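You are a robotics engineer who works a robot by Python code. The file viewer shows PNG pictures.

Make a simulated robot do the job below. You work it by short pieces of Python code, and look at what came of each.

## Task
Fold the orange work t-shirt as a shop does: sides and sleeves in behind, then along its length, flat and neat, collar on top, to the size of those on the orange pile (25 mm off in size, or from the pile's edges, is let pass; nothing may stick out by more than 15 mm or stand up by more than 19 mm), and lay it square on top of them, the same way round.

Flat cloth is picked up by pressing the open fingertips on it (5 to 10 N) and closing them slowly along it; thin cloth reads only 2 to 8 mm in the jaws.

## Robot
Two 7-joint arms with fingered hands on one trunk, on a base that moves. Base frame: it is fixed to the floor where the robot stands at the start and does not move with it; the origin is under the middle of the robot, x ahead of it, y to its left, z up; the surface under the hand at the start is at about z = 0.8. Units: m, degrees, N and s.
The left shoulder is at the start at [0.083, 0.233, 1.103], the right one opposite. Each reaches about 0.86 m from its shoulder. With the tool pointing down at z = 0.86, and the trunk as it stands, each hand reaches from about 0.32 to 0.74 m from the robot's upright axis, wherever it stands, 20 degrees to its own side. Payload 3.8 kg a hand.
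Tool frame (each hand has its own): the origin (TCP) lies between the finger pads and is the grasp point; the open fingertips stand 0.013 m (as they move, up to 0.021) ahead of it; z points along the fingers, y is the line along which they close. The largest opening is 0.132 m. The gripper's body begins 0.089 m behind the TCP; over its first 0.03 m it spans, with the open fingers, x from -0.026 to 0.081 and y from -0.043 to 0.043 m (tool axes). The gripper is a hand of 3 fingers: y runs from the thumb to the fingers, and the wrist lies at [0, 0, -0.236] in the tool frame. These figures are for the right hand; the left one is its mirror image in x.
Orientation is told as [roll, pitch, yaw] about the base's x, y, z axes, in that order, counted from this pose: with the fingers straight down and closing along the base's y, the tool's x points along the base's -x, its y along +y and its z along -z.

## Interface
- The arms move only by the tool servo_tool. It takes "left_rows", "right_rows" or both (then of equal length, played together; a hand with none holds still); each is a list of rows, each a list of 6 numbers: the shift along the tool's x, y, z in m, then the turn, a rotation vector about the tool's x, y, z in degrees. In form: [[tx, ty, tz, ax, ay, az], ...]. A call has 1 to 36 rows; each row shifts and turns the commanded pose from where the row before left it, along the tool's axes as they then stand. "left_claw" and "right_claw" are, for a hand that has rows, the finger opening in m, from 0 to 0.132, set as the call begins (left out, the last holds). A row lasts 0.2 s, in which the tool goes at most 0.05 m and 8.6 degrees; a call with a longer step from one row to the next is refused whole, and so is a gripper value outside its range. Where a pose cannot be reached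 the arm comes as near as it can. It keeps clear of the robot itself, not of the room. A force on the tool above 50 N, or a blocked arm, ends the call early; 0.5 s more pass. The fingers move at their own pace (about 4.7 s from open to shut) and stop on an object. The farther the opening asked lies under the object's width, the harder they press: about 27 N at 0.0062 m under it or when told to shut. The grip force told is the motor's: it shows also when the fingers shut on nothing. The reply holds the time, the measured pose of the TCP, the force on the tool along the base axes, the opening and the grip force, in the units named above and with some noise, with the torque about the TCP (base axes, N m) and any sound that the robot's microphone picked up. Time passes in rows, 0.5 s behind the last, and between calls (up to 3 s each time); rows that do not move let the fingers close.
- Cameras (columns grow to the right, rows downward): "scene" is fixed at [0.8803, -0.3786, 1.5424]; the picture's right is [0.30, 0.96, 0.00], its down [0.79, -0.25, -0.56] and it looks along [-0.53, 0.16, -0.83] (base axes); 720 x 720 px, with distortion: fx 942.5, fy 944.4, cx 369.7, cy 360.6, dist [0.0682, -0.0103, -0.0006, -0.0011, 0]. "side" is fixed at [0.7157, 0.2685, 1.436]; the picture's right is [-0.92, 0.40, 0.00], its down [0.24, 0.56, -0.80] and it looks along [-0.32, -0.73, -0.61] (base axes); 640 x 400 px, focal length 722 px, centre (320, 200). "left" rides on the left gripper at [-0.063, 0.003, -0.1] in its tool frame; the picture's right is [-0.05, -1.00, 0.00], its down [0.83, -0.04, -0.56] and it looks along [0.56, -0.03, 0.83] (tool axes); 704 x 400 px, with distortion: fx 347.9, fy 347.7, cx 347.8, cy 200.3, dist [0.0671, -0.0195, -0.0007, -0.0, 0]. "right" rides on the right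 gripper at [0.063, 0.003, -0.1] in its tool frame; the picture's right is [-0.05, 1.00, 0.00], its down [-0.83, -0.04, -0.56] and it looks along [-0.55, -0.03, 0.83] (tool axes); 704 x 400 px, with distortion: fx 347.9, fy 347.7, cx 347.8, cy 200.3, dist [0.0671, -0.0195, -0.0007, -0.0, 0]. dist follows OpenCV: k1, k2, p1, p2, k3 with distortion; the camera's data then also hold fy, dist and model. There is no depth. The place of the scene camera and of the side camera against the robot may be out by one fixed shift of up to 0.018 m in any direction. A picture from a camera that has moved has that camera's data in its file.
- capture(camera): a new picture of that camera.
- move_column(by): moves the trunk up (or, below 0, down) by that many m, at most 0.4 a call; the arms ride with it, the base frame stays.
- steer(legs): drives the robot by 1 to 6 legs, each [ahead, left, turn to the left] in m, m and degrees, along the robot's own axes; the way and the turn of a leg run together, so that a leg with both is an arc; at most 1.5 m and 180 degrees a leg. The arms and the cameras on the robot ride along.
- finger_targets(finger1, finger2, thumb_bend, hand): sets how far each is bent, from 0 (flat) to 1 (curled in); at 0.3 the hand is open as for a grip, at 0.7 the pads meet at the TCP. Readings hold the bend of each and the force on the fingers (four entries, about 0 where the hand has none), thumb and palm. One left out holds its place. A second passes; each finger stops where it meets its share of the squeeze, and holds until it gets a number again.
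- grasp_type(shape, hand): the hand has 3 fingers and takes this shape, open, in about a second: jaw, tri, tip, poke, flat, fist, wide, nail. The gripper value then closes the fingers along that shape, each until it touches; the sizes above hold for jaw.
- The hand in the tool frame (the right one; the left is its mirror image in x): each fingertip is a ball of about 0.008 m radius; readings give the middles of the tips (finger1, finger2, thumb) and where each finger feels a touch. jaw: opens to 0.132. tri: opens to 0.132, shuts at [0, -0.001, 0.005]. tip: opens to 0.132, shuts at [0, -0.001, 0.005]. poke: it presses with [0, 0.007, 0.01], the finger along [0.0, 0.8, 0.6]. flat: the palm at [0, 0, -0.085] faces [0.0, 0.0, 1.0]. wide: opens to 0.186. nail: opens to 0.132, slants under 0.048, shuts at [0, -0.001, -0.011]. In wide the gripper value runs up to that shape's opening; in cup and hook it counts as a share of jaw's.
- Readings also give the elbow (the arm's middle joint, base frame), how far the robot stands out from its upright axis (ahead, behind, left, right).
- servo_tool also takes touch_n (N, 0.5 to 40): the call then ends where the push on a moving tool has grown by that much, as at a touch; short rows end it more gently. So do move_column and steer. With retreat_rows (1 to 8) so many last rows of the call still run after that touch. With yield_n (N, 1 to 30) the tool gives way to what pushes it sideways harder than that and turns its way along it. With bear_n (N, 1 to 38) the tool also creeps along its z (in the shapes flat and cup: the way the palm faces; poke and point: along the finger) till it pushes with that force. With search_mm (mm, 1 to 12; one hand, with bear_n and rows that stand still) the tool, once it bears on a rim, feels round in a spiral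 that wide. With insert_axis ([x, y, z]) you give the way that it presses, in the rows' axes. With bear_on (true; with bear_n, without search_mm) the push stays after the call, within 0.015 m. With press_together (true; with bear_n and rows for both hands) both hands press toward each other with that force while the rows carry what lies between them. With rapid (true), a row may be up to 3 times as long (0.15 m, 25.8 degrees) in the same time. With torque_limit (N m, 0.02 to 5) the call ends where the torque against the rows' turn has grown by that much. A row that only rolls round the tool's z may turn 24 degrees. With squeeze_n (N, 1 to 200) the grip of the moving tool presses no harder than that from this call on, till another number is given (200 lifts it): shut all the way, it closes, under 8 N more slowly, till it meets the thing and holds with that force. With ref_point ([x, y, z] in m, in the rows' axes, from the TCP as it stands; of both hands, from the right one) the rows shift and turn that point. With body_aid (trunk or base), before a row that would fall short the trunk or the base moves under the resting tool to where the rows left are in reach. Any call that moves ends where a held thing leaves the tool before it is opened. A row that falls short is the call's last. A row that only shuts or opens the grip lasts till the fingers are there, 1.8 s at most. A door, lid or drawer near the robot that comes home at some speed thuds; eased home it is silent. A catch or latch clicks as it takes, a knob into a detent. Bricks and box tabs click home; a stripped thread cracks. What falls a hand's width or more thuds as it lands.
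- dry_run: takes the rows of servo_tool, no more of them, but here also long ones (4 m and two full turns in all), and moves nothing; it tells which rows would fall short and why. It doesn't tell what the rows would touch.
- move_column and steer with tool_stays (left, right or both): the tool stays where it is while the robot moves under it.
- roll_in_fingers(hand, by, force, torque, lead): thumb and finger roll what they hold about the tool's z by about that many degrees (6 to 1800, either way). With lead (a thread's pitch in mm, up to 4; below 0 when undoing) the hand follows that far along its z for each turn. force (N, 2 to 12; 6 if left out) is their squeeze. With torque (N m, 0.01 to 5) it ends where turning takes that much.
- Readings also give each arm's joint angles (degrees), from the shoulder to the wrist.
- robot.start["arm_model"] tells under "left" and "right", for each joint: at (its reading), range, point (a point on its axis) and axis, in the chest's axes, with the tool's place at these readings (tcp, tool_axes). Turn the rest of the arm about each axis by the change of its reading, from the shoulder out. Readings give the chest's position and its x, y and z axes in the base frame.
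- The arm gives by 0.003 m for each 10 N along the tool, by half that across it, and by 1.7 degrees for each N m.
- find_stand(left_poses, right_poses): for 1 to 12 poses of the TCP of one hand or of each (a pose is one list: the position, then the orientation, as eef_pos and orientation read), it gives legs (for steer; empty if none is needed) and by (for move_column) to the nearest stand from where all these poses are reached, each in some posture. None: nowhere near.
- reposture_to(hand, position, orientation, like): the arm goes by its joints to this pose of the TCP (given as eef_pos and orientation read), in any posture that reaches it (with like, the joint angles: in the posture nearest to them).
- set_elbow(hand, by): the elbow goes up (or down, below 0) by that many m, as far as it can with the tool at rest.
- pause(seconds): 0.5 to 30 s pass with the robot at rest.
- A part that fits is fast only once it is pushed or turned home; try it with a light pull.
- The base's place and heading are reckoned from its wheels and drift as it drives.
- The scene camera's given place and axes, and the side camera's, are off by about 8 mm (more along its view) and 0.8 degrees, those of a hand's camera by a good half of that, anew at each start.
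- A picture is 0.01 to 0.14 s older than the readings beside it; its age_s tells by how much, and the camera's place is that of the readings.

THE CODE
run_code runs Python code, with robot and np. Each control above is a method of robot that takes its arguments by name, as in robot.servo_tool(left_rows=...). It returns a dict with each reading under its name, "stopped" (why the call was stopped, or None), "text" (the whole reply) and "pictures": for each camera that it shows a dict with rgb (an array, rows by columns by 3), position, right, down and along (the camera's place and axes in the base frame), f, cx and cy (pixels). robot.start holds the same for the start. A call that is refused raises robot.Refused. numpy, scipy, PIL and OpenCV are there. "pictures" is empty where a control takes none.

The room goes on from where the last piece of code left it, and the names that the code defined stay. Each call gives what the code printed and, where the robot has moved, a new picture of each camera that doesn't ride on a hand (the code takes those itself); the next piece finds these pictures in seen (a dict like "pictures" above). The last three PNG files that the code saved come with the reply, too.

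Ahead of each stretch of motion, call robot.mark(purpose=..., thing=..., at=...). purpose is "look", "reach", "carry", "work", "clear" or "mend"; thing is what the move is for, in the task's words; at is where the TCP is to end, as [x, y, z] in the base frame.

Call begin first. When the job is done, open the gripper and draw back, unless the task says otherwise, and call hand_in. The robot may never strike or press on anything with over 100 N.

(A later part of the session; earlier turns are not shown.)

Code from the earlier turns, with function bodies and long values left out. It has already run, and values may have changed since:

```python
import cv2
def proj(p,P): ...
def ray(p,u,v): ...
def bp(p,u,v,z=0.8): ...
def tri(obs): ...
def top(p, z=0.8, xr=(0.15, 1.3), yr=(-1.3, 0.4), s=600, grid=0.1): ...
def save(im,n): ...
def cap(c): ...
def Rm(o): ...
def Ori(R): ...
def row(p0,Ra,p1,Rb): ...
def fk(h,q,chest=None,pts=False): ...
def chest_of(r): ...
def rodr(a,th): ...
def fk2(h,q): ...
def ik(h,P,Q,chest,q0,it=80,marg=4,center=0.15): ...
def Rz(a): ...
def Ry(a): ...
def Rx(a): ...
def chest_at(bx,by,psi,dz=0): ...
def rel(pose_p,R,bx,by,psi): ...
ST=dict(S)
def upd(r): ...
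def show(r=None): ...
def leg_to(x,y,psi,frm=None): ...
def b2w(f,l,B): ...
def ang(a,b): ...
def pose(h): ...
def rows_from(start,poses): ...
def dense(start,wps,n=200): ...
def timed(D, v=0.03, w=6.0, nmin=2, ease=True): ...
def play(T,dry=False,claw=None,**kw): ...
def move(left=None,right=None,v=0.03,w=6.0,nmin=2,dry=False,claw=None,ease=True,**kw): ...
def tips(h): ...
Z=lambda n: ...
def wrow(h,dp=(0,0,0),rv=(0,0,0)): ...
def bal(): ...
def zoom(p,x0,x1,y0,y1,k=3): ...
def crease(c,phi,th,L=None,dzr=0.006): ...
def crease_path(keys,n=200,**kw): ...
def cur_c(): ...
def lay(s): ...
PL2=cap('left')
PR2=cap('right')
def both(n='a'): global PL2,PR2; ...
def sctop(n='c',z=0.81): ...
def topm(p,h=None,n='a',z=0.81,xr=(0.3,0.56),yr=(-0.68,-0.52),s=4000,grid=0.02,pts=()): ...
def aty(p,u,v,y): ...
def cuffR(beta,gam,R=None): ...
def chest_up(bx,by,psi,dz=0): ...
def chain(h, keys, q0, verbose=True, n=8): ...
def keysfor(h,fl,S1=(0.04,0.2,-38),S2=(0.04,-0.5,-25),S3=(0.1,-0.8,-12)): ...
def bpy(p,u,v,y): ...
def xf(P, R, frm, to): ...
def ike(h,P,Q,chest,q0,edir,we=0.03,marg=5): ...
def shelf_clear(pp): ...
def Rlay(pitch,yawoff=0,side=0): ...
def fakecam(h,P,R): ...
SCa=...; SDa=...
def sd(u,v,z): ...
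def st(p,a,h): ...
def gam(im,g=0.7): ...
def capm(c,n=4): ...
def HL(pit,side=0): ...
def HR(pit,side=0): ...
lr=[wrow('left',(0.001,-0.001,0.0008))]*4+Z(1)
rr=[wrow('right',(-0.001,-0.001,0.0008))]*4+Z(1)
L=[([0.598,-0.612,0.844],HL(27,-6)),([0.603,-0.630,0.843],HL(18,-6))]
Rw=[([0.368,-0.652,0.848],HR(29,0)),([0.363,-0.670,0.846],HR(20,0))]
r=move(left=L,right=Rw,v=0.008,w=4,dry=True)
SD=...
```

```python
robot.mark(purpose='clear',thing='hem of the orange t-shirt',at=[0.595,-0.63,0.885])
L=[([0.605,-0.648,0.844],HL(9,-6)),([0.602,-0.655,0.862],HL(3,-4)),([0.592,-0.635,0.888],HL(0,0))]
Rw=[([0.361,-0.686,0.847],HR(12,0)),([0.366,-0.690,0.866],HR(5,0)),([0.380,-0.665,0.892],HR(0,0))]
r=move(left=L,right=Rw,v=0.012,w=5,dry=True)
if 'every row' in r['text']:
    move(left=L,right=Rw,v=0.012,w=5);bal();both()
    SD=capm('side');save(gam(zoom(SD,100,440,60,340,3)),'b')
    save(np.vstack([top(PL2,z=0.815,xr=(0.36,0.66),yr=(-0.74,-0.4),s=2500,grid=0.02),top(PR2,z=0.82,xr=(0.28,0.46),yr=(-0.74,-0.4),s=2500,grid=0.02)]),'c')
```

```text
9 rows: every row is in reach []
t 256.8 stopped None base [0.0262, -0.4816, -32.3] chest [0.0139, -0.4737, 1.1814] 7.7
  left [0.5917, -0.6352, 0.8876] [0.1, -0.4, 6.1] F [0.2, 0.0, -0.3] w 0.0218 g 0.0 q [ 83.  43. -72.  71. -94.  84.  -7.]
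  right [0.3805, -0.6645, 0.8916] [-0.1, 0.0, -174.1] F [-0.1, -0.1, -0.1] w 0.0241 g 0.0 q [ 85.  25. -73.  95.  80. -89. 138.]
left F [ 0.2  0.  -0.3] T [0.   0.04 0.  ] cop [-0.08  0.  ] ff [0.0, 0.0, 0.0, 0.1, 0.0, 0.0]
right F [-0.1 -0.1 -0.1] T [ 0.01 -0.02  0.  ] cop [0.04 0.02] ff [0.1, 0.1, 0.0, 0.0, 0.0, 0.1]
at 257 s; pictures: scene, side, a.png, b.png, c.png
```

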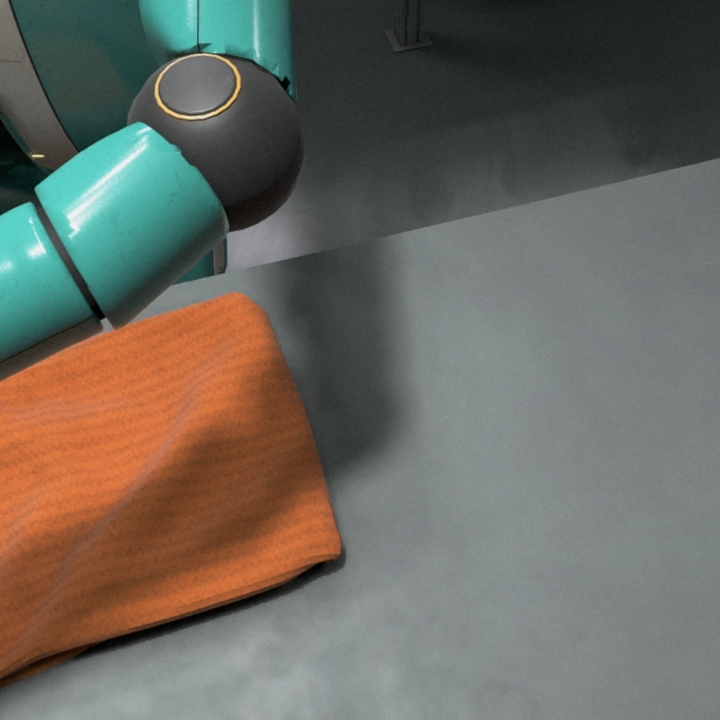

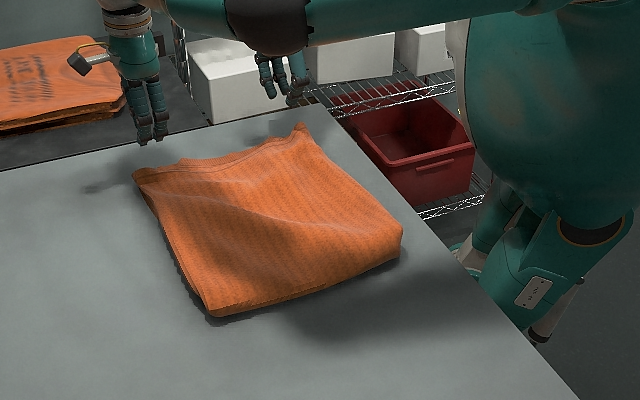

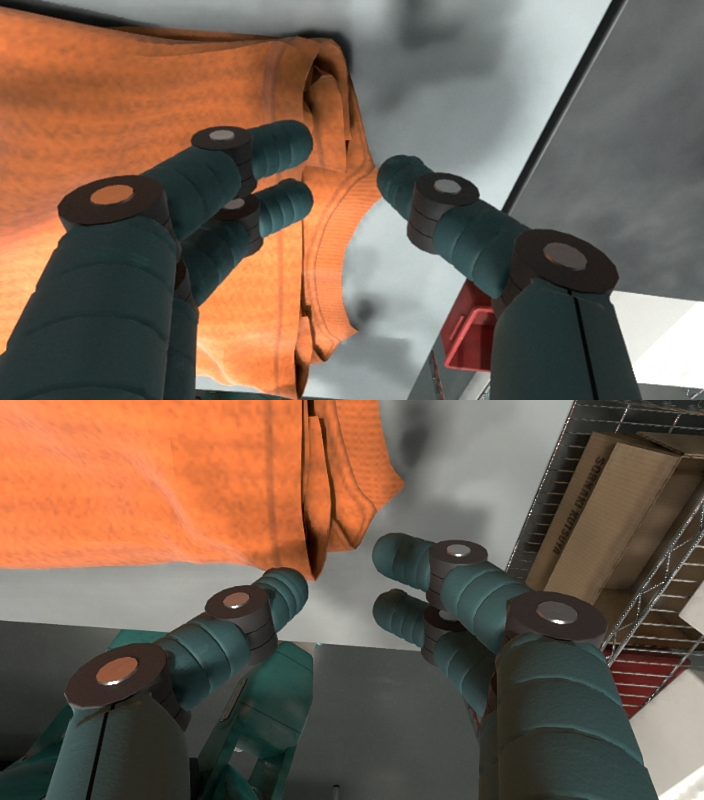

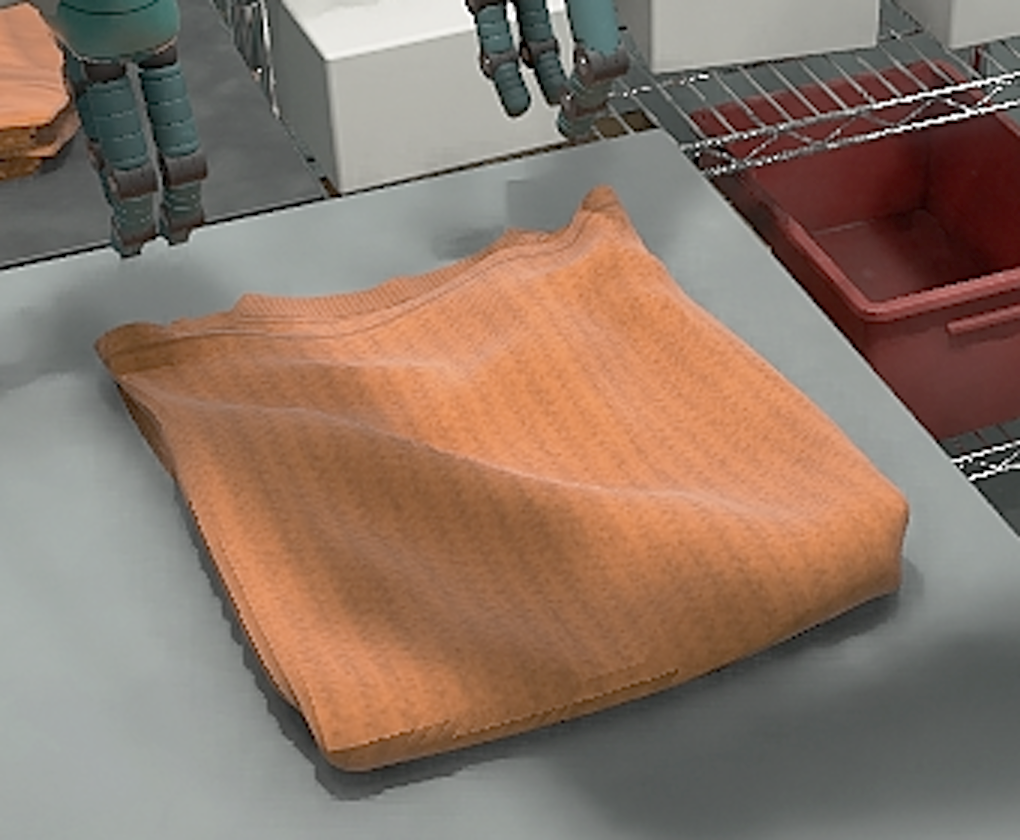

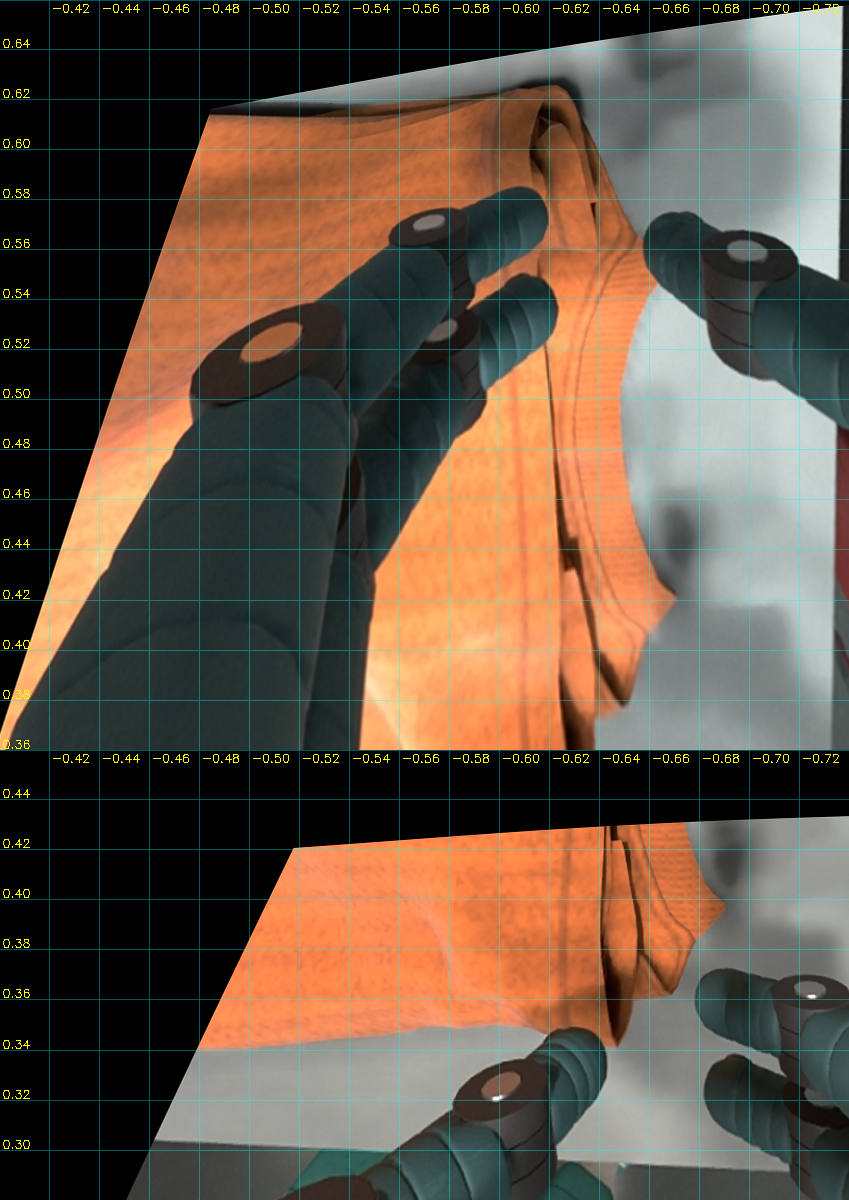

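```python
from scipy.ndimage import gaussian_filter as gf
S=capm('scene',8);SD=capm('side',8)
def hp(p,z,xr,yr,s=1000,off=(0,0),s1=1.0,s2=5):
    im=top(p,z=z,xr=(xr[0]+off[0],xr[1]+off[0]+1e-6),yr=(yr[0]+off[1],yr[1]+off[1]+1e-6),s=s,grid=0).astype(float)
    g=np.log(im[...,0]+im[...,1]+10);return gf(g,s1)-gf(g,s2)
def ncc(a,b,w): return gf(a*b,w)/np.sqrt(gf(a*a,w)*gf(b*b,w)+1e-12)
xr=(0.30,0.62);yr=(-0.58,-0.26)
# calibrate on the flat strip (earlier pair)
a=np.clip(hp(SCa,0.805,(0.46,0.57),(-0.36,-0.2)),-.03,.03);res=[]
for dx in np.arange(-0.012,0.0125,0.001):
    for dy in np.arange(-0.02,0.0205,0.001):
        b=np.clip(hp(SDa,0.805,(0.46,0.57),(-0.36,-0.2),off=(dx,dy)),-.03,.03);h_=min(a.shape[0],b.shape[0]);w_=min(a.shape[1],b.shape[1])
        res.append((np.corrcoef(a[:h_,:w_].ravel(),b[:h_,:w_].ravel())[0,1],round(dx,3),round(dy,3)))
res.sort(reverse=True);print(res[:5])
OFF=res[0][1:]
def sweep(A,B,xr,yr,zs,off,w=7,s=1000):
    out=[]
    for z in zs:
        a=np.clip(hp(A,z,xr,yr,s),-.03,.03);b=np.clip(hp(B,z,xr,yr,s,off=off),-.03,.03);h_=min(a.shape[0],b.shape[0]);w_=min(a.shape[1],b.shape[1])
        out.append(ncc(a[:h_,:w_],b[:h_,:w_],w))
    V=gf(np.array(out),(1,0,0));return zs[V.argmax(0)],V.max(0)
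zs=np.arange(0.80,0.87,0.001)
Hm,Cf=sweep(S,SD,xr,yr,zs,OFF)
def hshow(Hm,Cf,z0,z1,th=0.35,k=3):
    im=cv2.applyColorMap((np.clip((Hm-z0)/(z1-z0),0,1)*255).astype(np.uint8),cv2.COLORMAP_JET)[...,::-1].copy();im[Cf<th]=60
    im=cv2.resize(im,None,fx=k,fy=k,interpolation=cv2.INTER_NEAREST)
    for i in range(15,Hm.shape[0],25):
        for j in range(15,Hm.shape[1],25):
            if Cf[i,j]>th: cv2.putText(im,'%d'%round((Hm[i,j]-z0)*1000),(j*k-10,i*k+5),0,0.55,(255,255,255),2)
    return im
save(hshow(Hm,Cf,0.8,0.86),'a');save(top(S,z=0.83,xr=xr,yr=yr,s=3000,grid=0.02),'b')
```

```text
[(np.float64(0.6110623716677597), np.float64(0.007), np.float64(-0.02)), (np.float64(0.60131675452283), np.float64(0.007), np.float64(-0.019)), (np.float64(0.6010467511985474), np.float64(0.006), np.float64(-0.018)), (np.float64(0.5990166305622511), np.float64(0.006), np.float64(-0.019)), (np.float64(0.5948609053539151), np.float64(0.006), np.float64(-0.017))]
at 257 s; pictures: a.png, b.png
```

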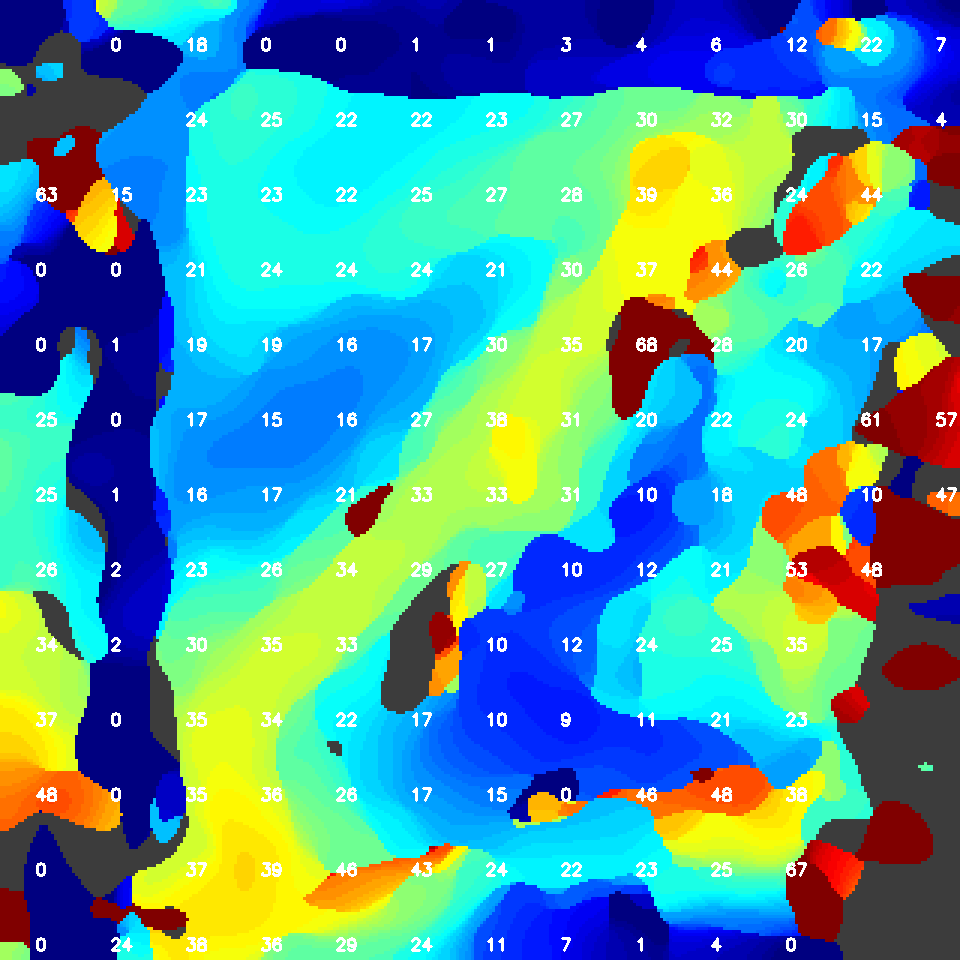

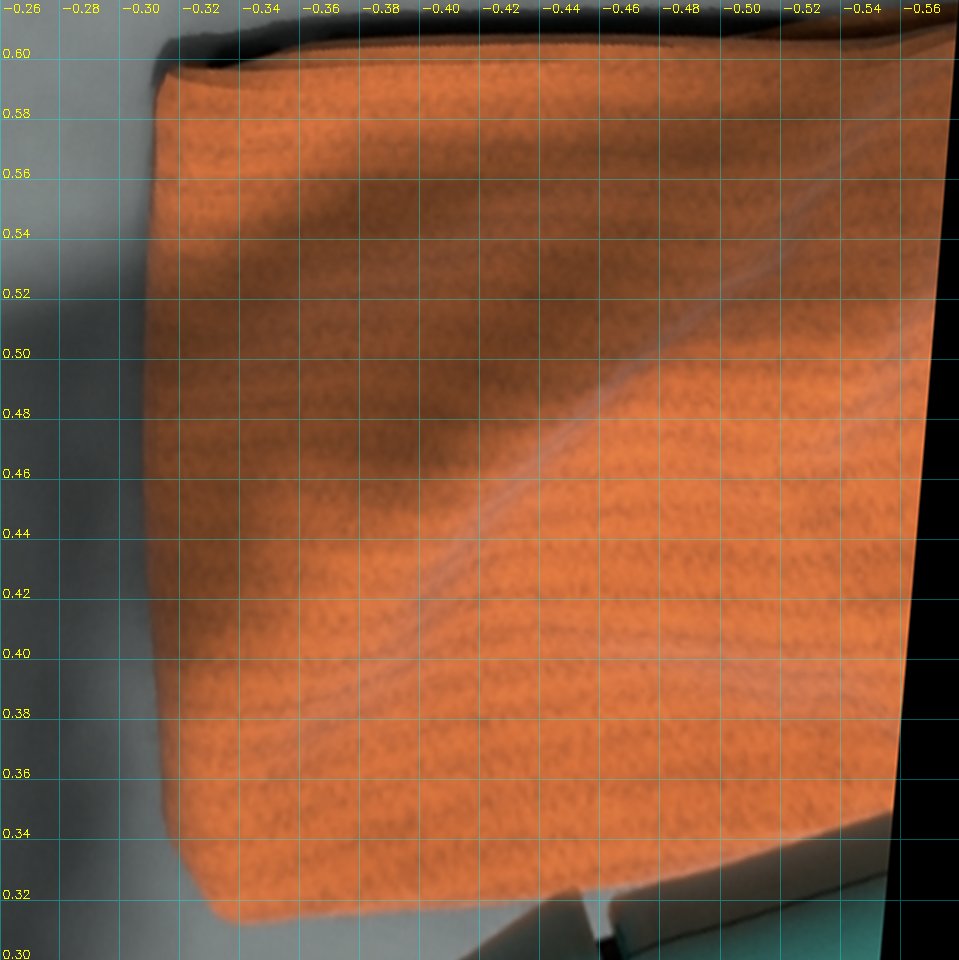

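```python
Rw=[([0.368,-0.50,0.895],HR(0)),([0.357,-0.350,0.875],HR(0))]
r=move(right=Rw,v=0.04,dry=True)
if 'every row' in r['text']:
    robot.mark(purpose='reach',thing='near corner of the fold of the orange t-shirt',at=[0.357,-0.345,0.84])
    move(right=Rw,v=0.04);both()
    topm(PR2,'right','b',z=0.835,xr=(0.27,0.42),yr=(-0.45,-0.25),s=4000,grid=0.02);print(tips('right'))
```

```text
10 rows: right hand would fall short: row 9, 10 (row 9: the arm would meet the other arm; short by 0.029 m and 0.0 degrees; no clear posture reaches the last pose from here; it does with the base 0.0 m ahead and 0.1 to the left; it does with the tool turned by [15.0, 2.0, 0.0] degrees about the base axes; with body_aid the robot looks for a place from which the rows are in reach) []
at 257 s; pictures: scene, side
```

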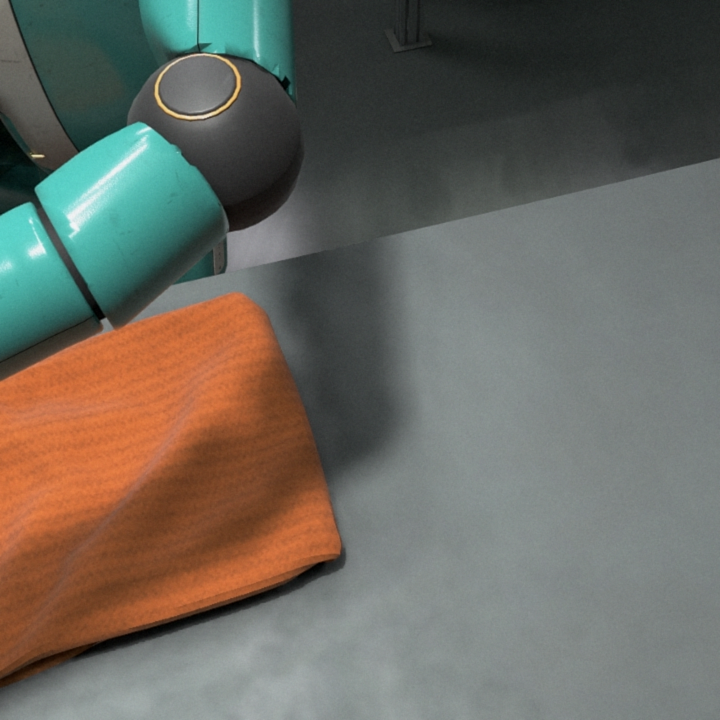

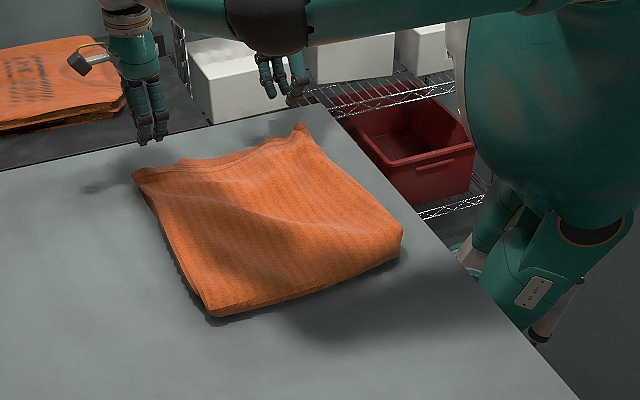

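```python
L=[([0.58,-0.49,0.895],HL(0)),([0.572,-0.343,0.868],HL(0))]
Rw=[([0.368,-0.50,0.895],HR(2)),([0.358,-0.330,0.875],HR(4))]
r=move(left=L,right=Rw,v=0.04,dry=True)
if 'every row' in r['text']:
    robot.mark(purpose='reach',thing='fold of the orange t-shirt',at=[0.358,-0.33,0.84])
    move(left=L,right=Rw,v=0.04);both()
    topm(PR2,'right','b',z=0.838,xr=(0.27,0.42),yr=(-0.45,-0.25),s=4000,grid=0.02)
    topm(PL2,'left','c',z=0.822,xr=(0.47,0.62),yr=(-0.45,-0.25),s=4000,grid=0.02)
```

```text
11 rows: every row is in reach []
t 260.0 stopped None base [0.0262, -0.4816, -32.3] chest [0.0142, -0.4744, 1.1813] 7.8
  left [0.5729, -0.3431, 0.8686] [-0.1, 0.2, 5.9] F [-0.1, 0.0, -0.3] w 0.0218 g 0.2 q [ 60.  90. -69. 109. -90.  69. -18.]
  right [0.3574, -0.3308, 0.8743] [-3.7, 0.0, -174.0] F [-0.2, 0.5, -0.2] w 0.0241 g 0.1 q [103. -23. -80.  60.  88. -78. 154.]
at 260 s; pictures: scene, side, a.png, b.png, c.png
```

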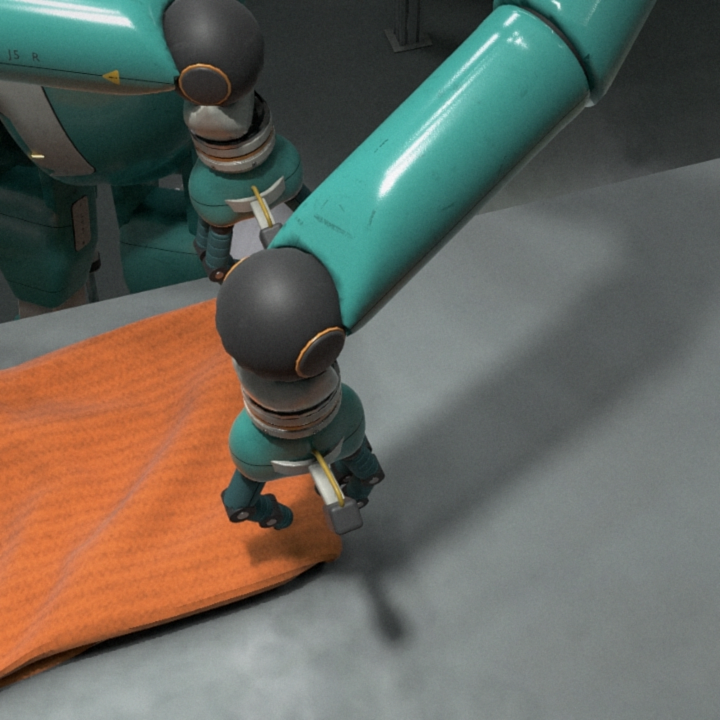

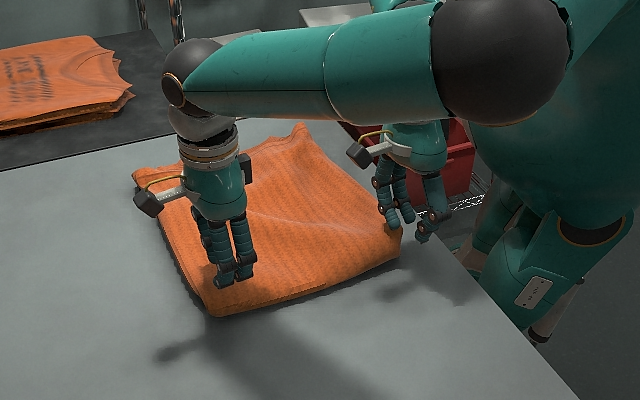

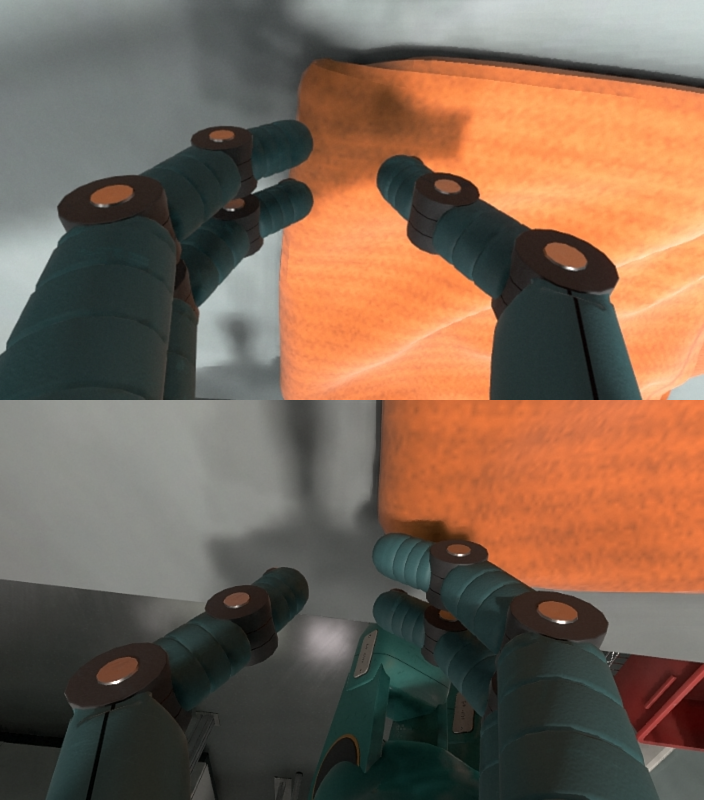

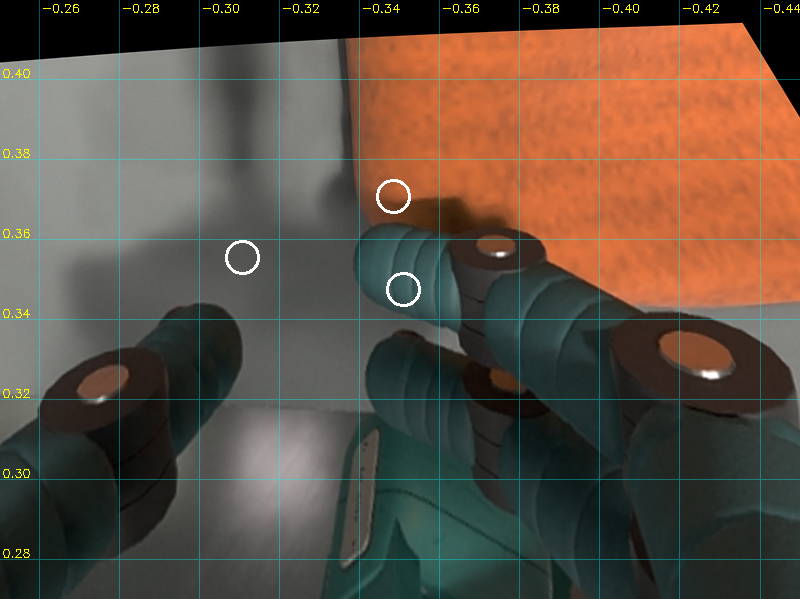

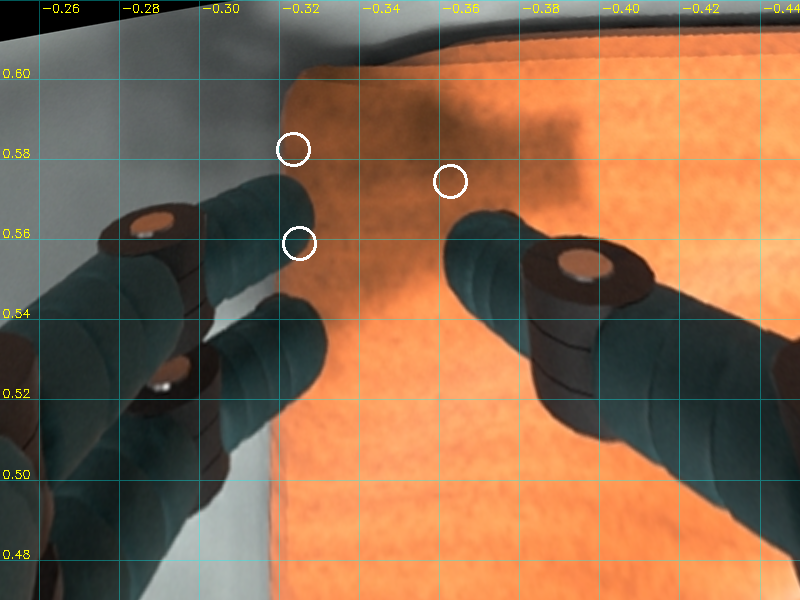

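```python
robot.mark(purpose='work',thing='press the fold of the orange t-shirt flat',at=[0.366,-0.334,0.828])
move(left=[([0.577,-0.351,0.848],HL(0)),([0.578,-0.352,0.828],HL(0))],right=[([0.365,-0.337,0.862],HR(4)),([0.366,-0.334,0.832],HR(4))],v=0.012)
r=upd(robot.servo_tool(left_rows=Z(6),right_rows=Z(6),bear_n=7));show(r);bal();both()
SD=capm('side');save(gam(zoom(SD,160,500,140,360,3)),'b')
```

```text
t 261.7 stopped None base [0.0262, -0.4816, -32.3] chest [0.014, -0.4741, 1.1816] 7.7
  left [0.5785, -0.3519, 0.83] [-0.1, 0.2, 5.9] F [0.2, 0.4, 0.4] w 0.0218 g 0.0 q [ 58.  85. -71. 105. -94.  66. -17.]
  right [0.3657, -0.3359, 0.843] [-4.2, 0.3, -174.0] F [-0.4, 0.0, 0.4] w 0.0241 g 0.1 q [109. -23. -91.  57. 101. -67. 151.]
t 262.8 stopped None base [0.0262, -0.4816, -32.3] chest [0.0135, -0.4737, 1.1816] 7.7
  left [0.5784, -0.3517, 0.8244] [-0.1, 0.2, 5.9] F [-0.1, 0.2, 1.8] w 0.0224 g 0.0 q [ 58.  85. -71. 104. -94.  66. -17.]
  right [0.3661, -0.3371, 0.8395] [-4.3, 0.3, -174.0] F [-0.3, 0.0, 0.6] w 0.0241 g 0.1 q [108. -23. -92.  57. 100. -67. 151.]
left F [-0.1  0.2  1.8] T [ 0.02 -0.06  0.  ] cop [0.033 0.011] ff [0.0, 0.0, 0.1, 0.0, 0.1, 0.1]
right F [-0.3  0.   0.6] T [ 0.02 -0.05  0.01] cop [0.083 0.033] ff [0.0, 0.1, 0.1, 0.0, 0.1, 0.0]
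at 263 s; pictures: scene, side, a.png, b.png
```

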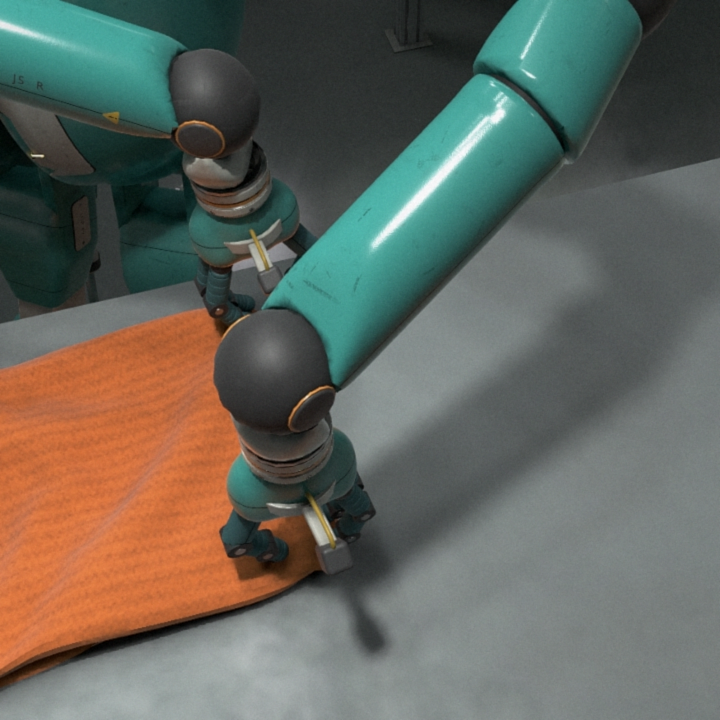

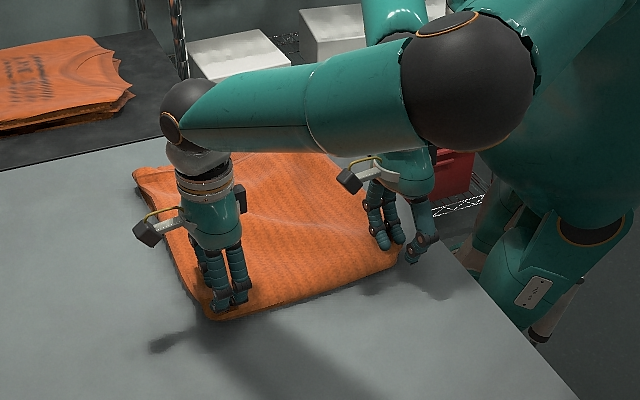

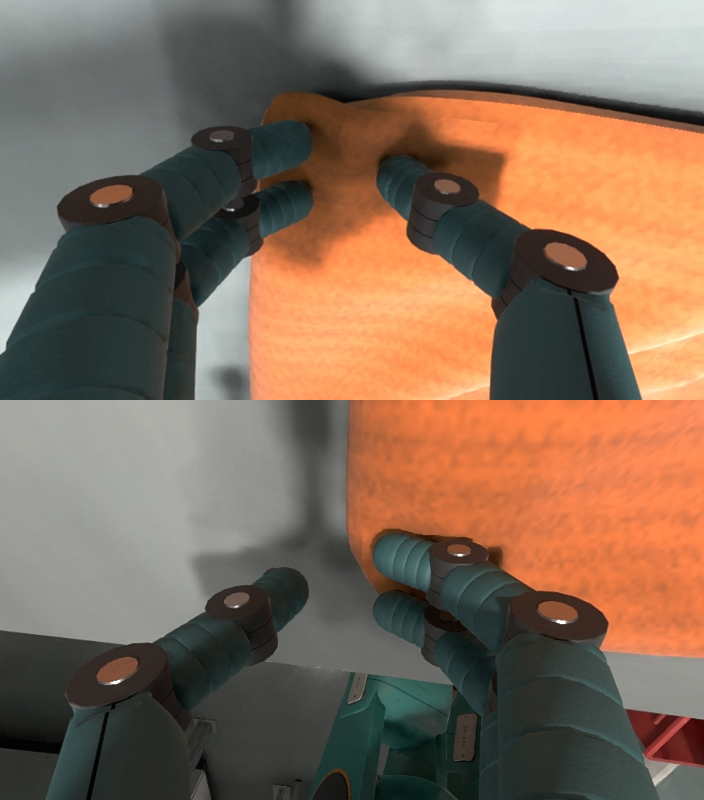

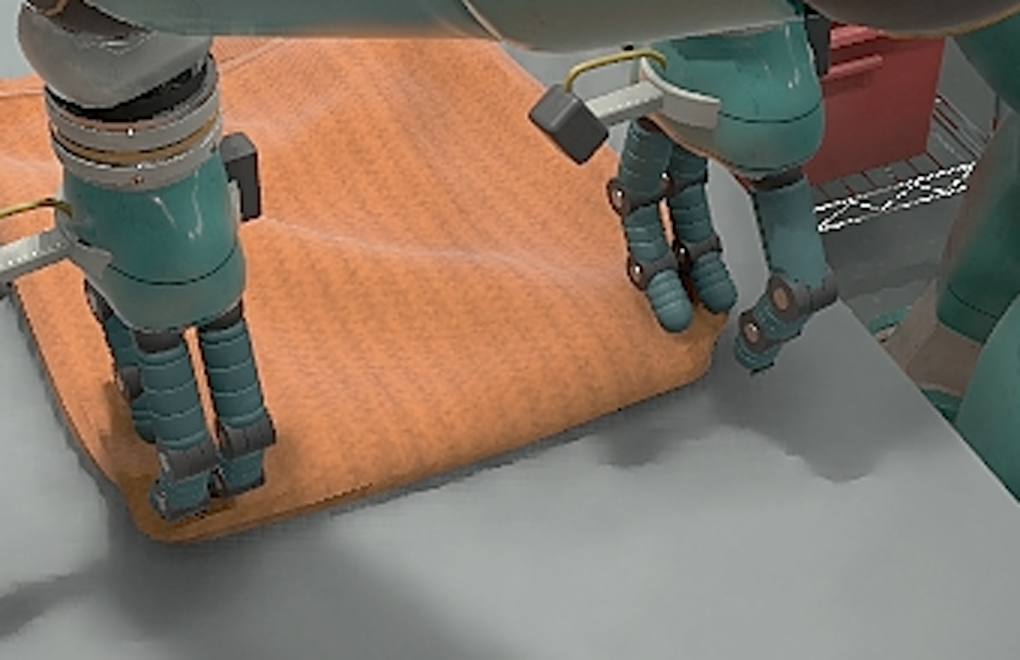

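```python
Rw=[([0.366,-0.335,0.835],HR(18))]
r=move(right=Rw,v=0.008,w=5,dry=True)
r2=move(right=Rw+[([0.366,-0.335,0.82],HR(18))],v=0.008,w=5,dry=True)
if 'every row' in r2['text']:
    move(right=Rw,v=0.008,w=5)
    r=upd(robot.servo_tool(left_rows=Z(7),right_rows=Z(7),bear_n=7));show(r);bal();both()
    SD=capm('side');save(gam(zoom(SD,160,500,140,360,3)),'b')
```

```text
5 rows: every row is in reach []
7 rows: every row is in reach []
t 264.1 stopped None base [0.0262, -0.4816, -32.3] chest [0.0136, -0.4738, 1.1816] 7.7
  left [0.5783, -0.3517, 0.8243] [-0.1, 0.2, 5.9] F [-0.1, 0.0, 2.0] w 0.0221 g 0.1 q [ 58.  85. -71. 104. -94.  66. -17.]
  right [0.3654, -0.3347, 0.8349] [-17.9, -0.2, -174.0] F [-0.8, 0.1, 0.5] w 0.0238 g 0.1 q [100. -15. -90.  66. 100. -57. 148.]
t 266.1 stopped None base [0.0262, -0.4816, -32.3] chest [0.0131, -0.4738, 1.1816] 7.7
  left [0.5787, -0.3524, 0.8198] [-0.2, 0.2, 5.9] F [0.3, -0.4, 5.9] w 0.0201 g 0.1 q [ 57.  84. -71. 104. -94.  65. -18.]
  right [0.3645, -0.3312, 0.826] [-17.8, -0.2, -173.9] F [-0.4, 0.3, 2.6] w 0.0238 g 0.0 q [ 99. -16. -91.  64.  99. -57. 147.]
left F [ 0.3 -0.4  5.9] T [ 0.05  0.01 -0.02] cop [-0.002  0.008] ff [0.1, 0.1, 0.0, 0.1, 0.1, 0.0]
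right F [-0.4  0.3  2.6] T [-0.1  -0.12 -0.01] cop [ 0.046 -0.038] ff [0.0, 0.1, 0.1, 0.0, 0.0, 0.1]
at 266 s; pictures: scene, side, a.png, b.png
```

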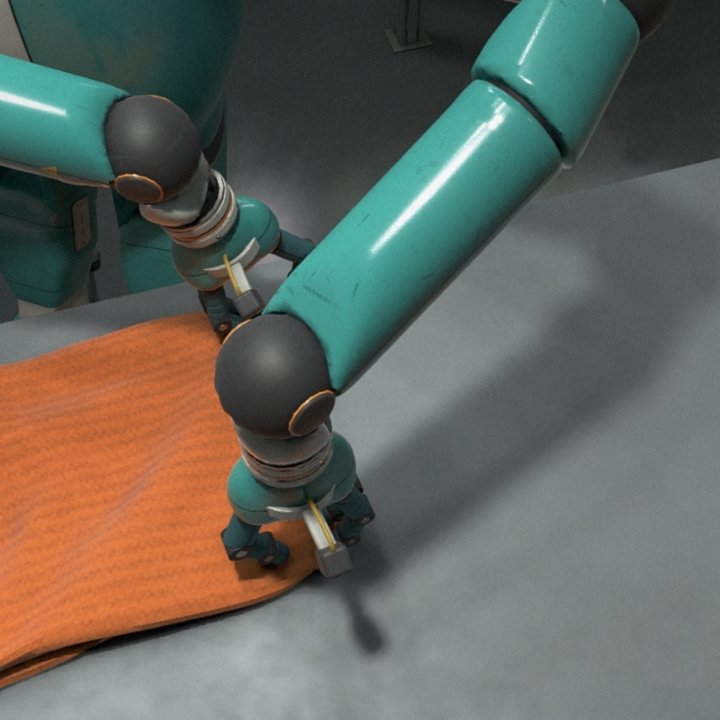

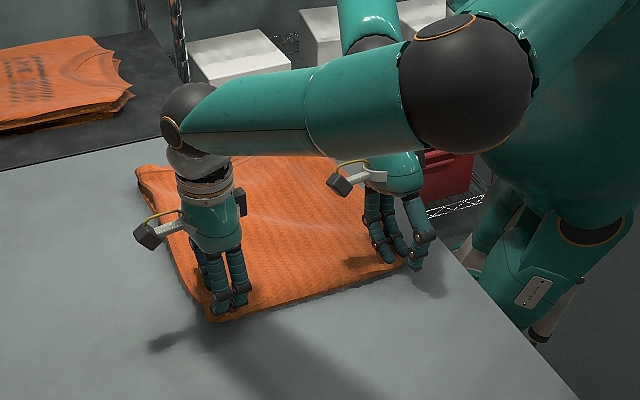

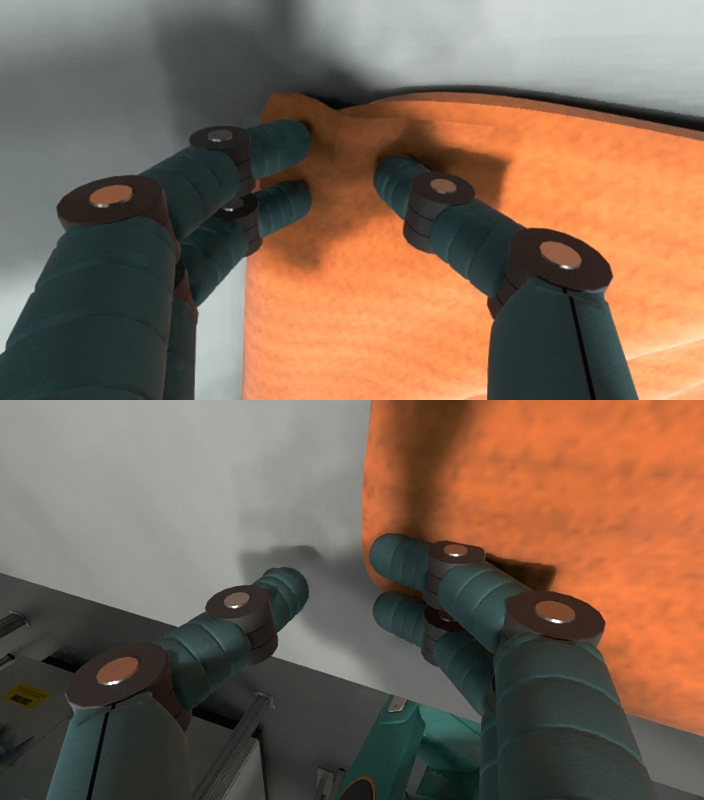

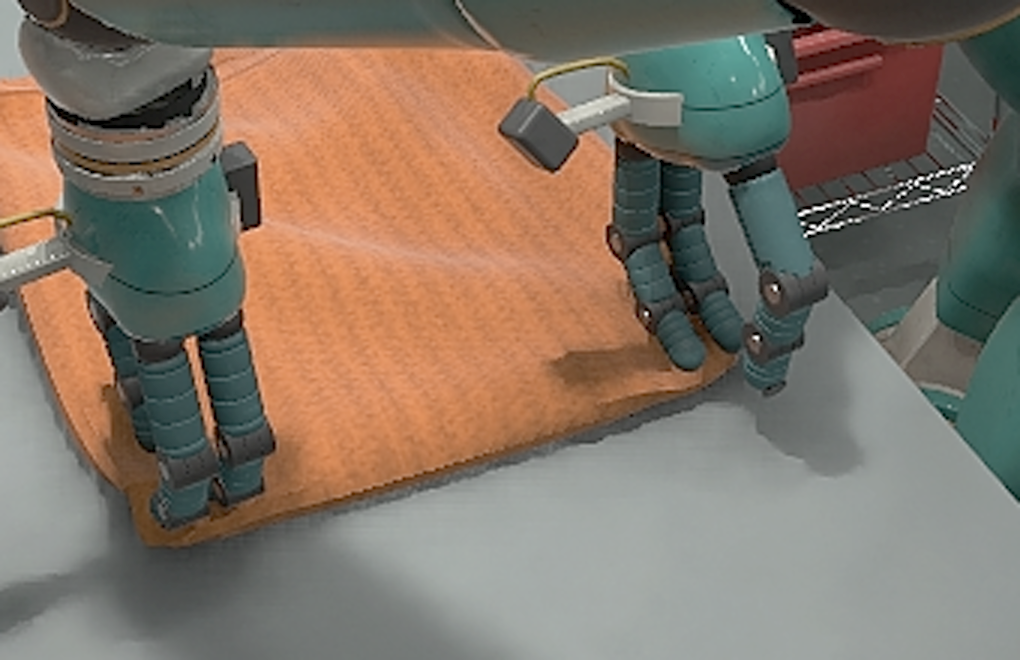

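```python
pl,Rl=pose('left');pr,Rr=pose('right')
L=[(pl+[0,0,0.03],HL(0)),([0.582,-0.42,0.885],HL(0)),([0.590,-0.57,0.89],HL(0)),([0.592,-0.622,0.882],HL(0))]
Rw=[(pr+[0,-0.002,0.033],HR(17)),([0.370,-0.41,0.892],HR(10)),([0.381,-0.59,0.897],HR(2)),([0.385,-0.655,0.892],HR(0))]
r=move(left=L,right=Rw,v=0.035,dry=True)
if 'every row' in r['text']:
    robot.mark(purpose='reach',thing='shoulder corners of the folded orange t-shirt',at=[0.592,-0.622,0.82])
    move(left=L,right=Rw,v=0.035);both()
    S=capm('scene',8);SD=capm('side',8);save(gam(zoom(SD,100,440,60,340,3)),'b')
    Hm,Cf=sweep(S,SD,xr,yr,zs,OFF);save(hshow(Hm,Cf,0.8,0.86),'c')
```

```text
13 rows: every row is in reach []
t 269.2 stopped None base [0.0262, -0.4816, -32.3] chest [0.0133, -0.4735, 1.1819] 7.6
  left [0.5915, -0.6218, 0.8781] [0.3, -0.1, 6.0] F [0.3, 0.0, 0.1] w 0.0207 g 0.1 q [ 80.  44. -70.  73. -96.  84.  -8.]
  right [0.3841, -0.6543, 0.8909] [-0.2, 0.2, -174.0] F [-0.5, 0.0, 0.3] w 0.0241 g 0.0 q [104.  26. -95.  94.  97. -68. 138.]
at 269 s; pictures: scene, side, a.png, b.png, c.png
```

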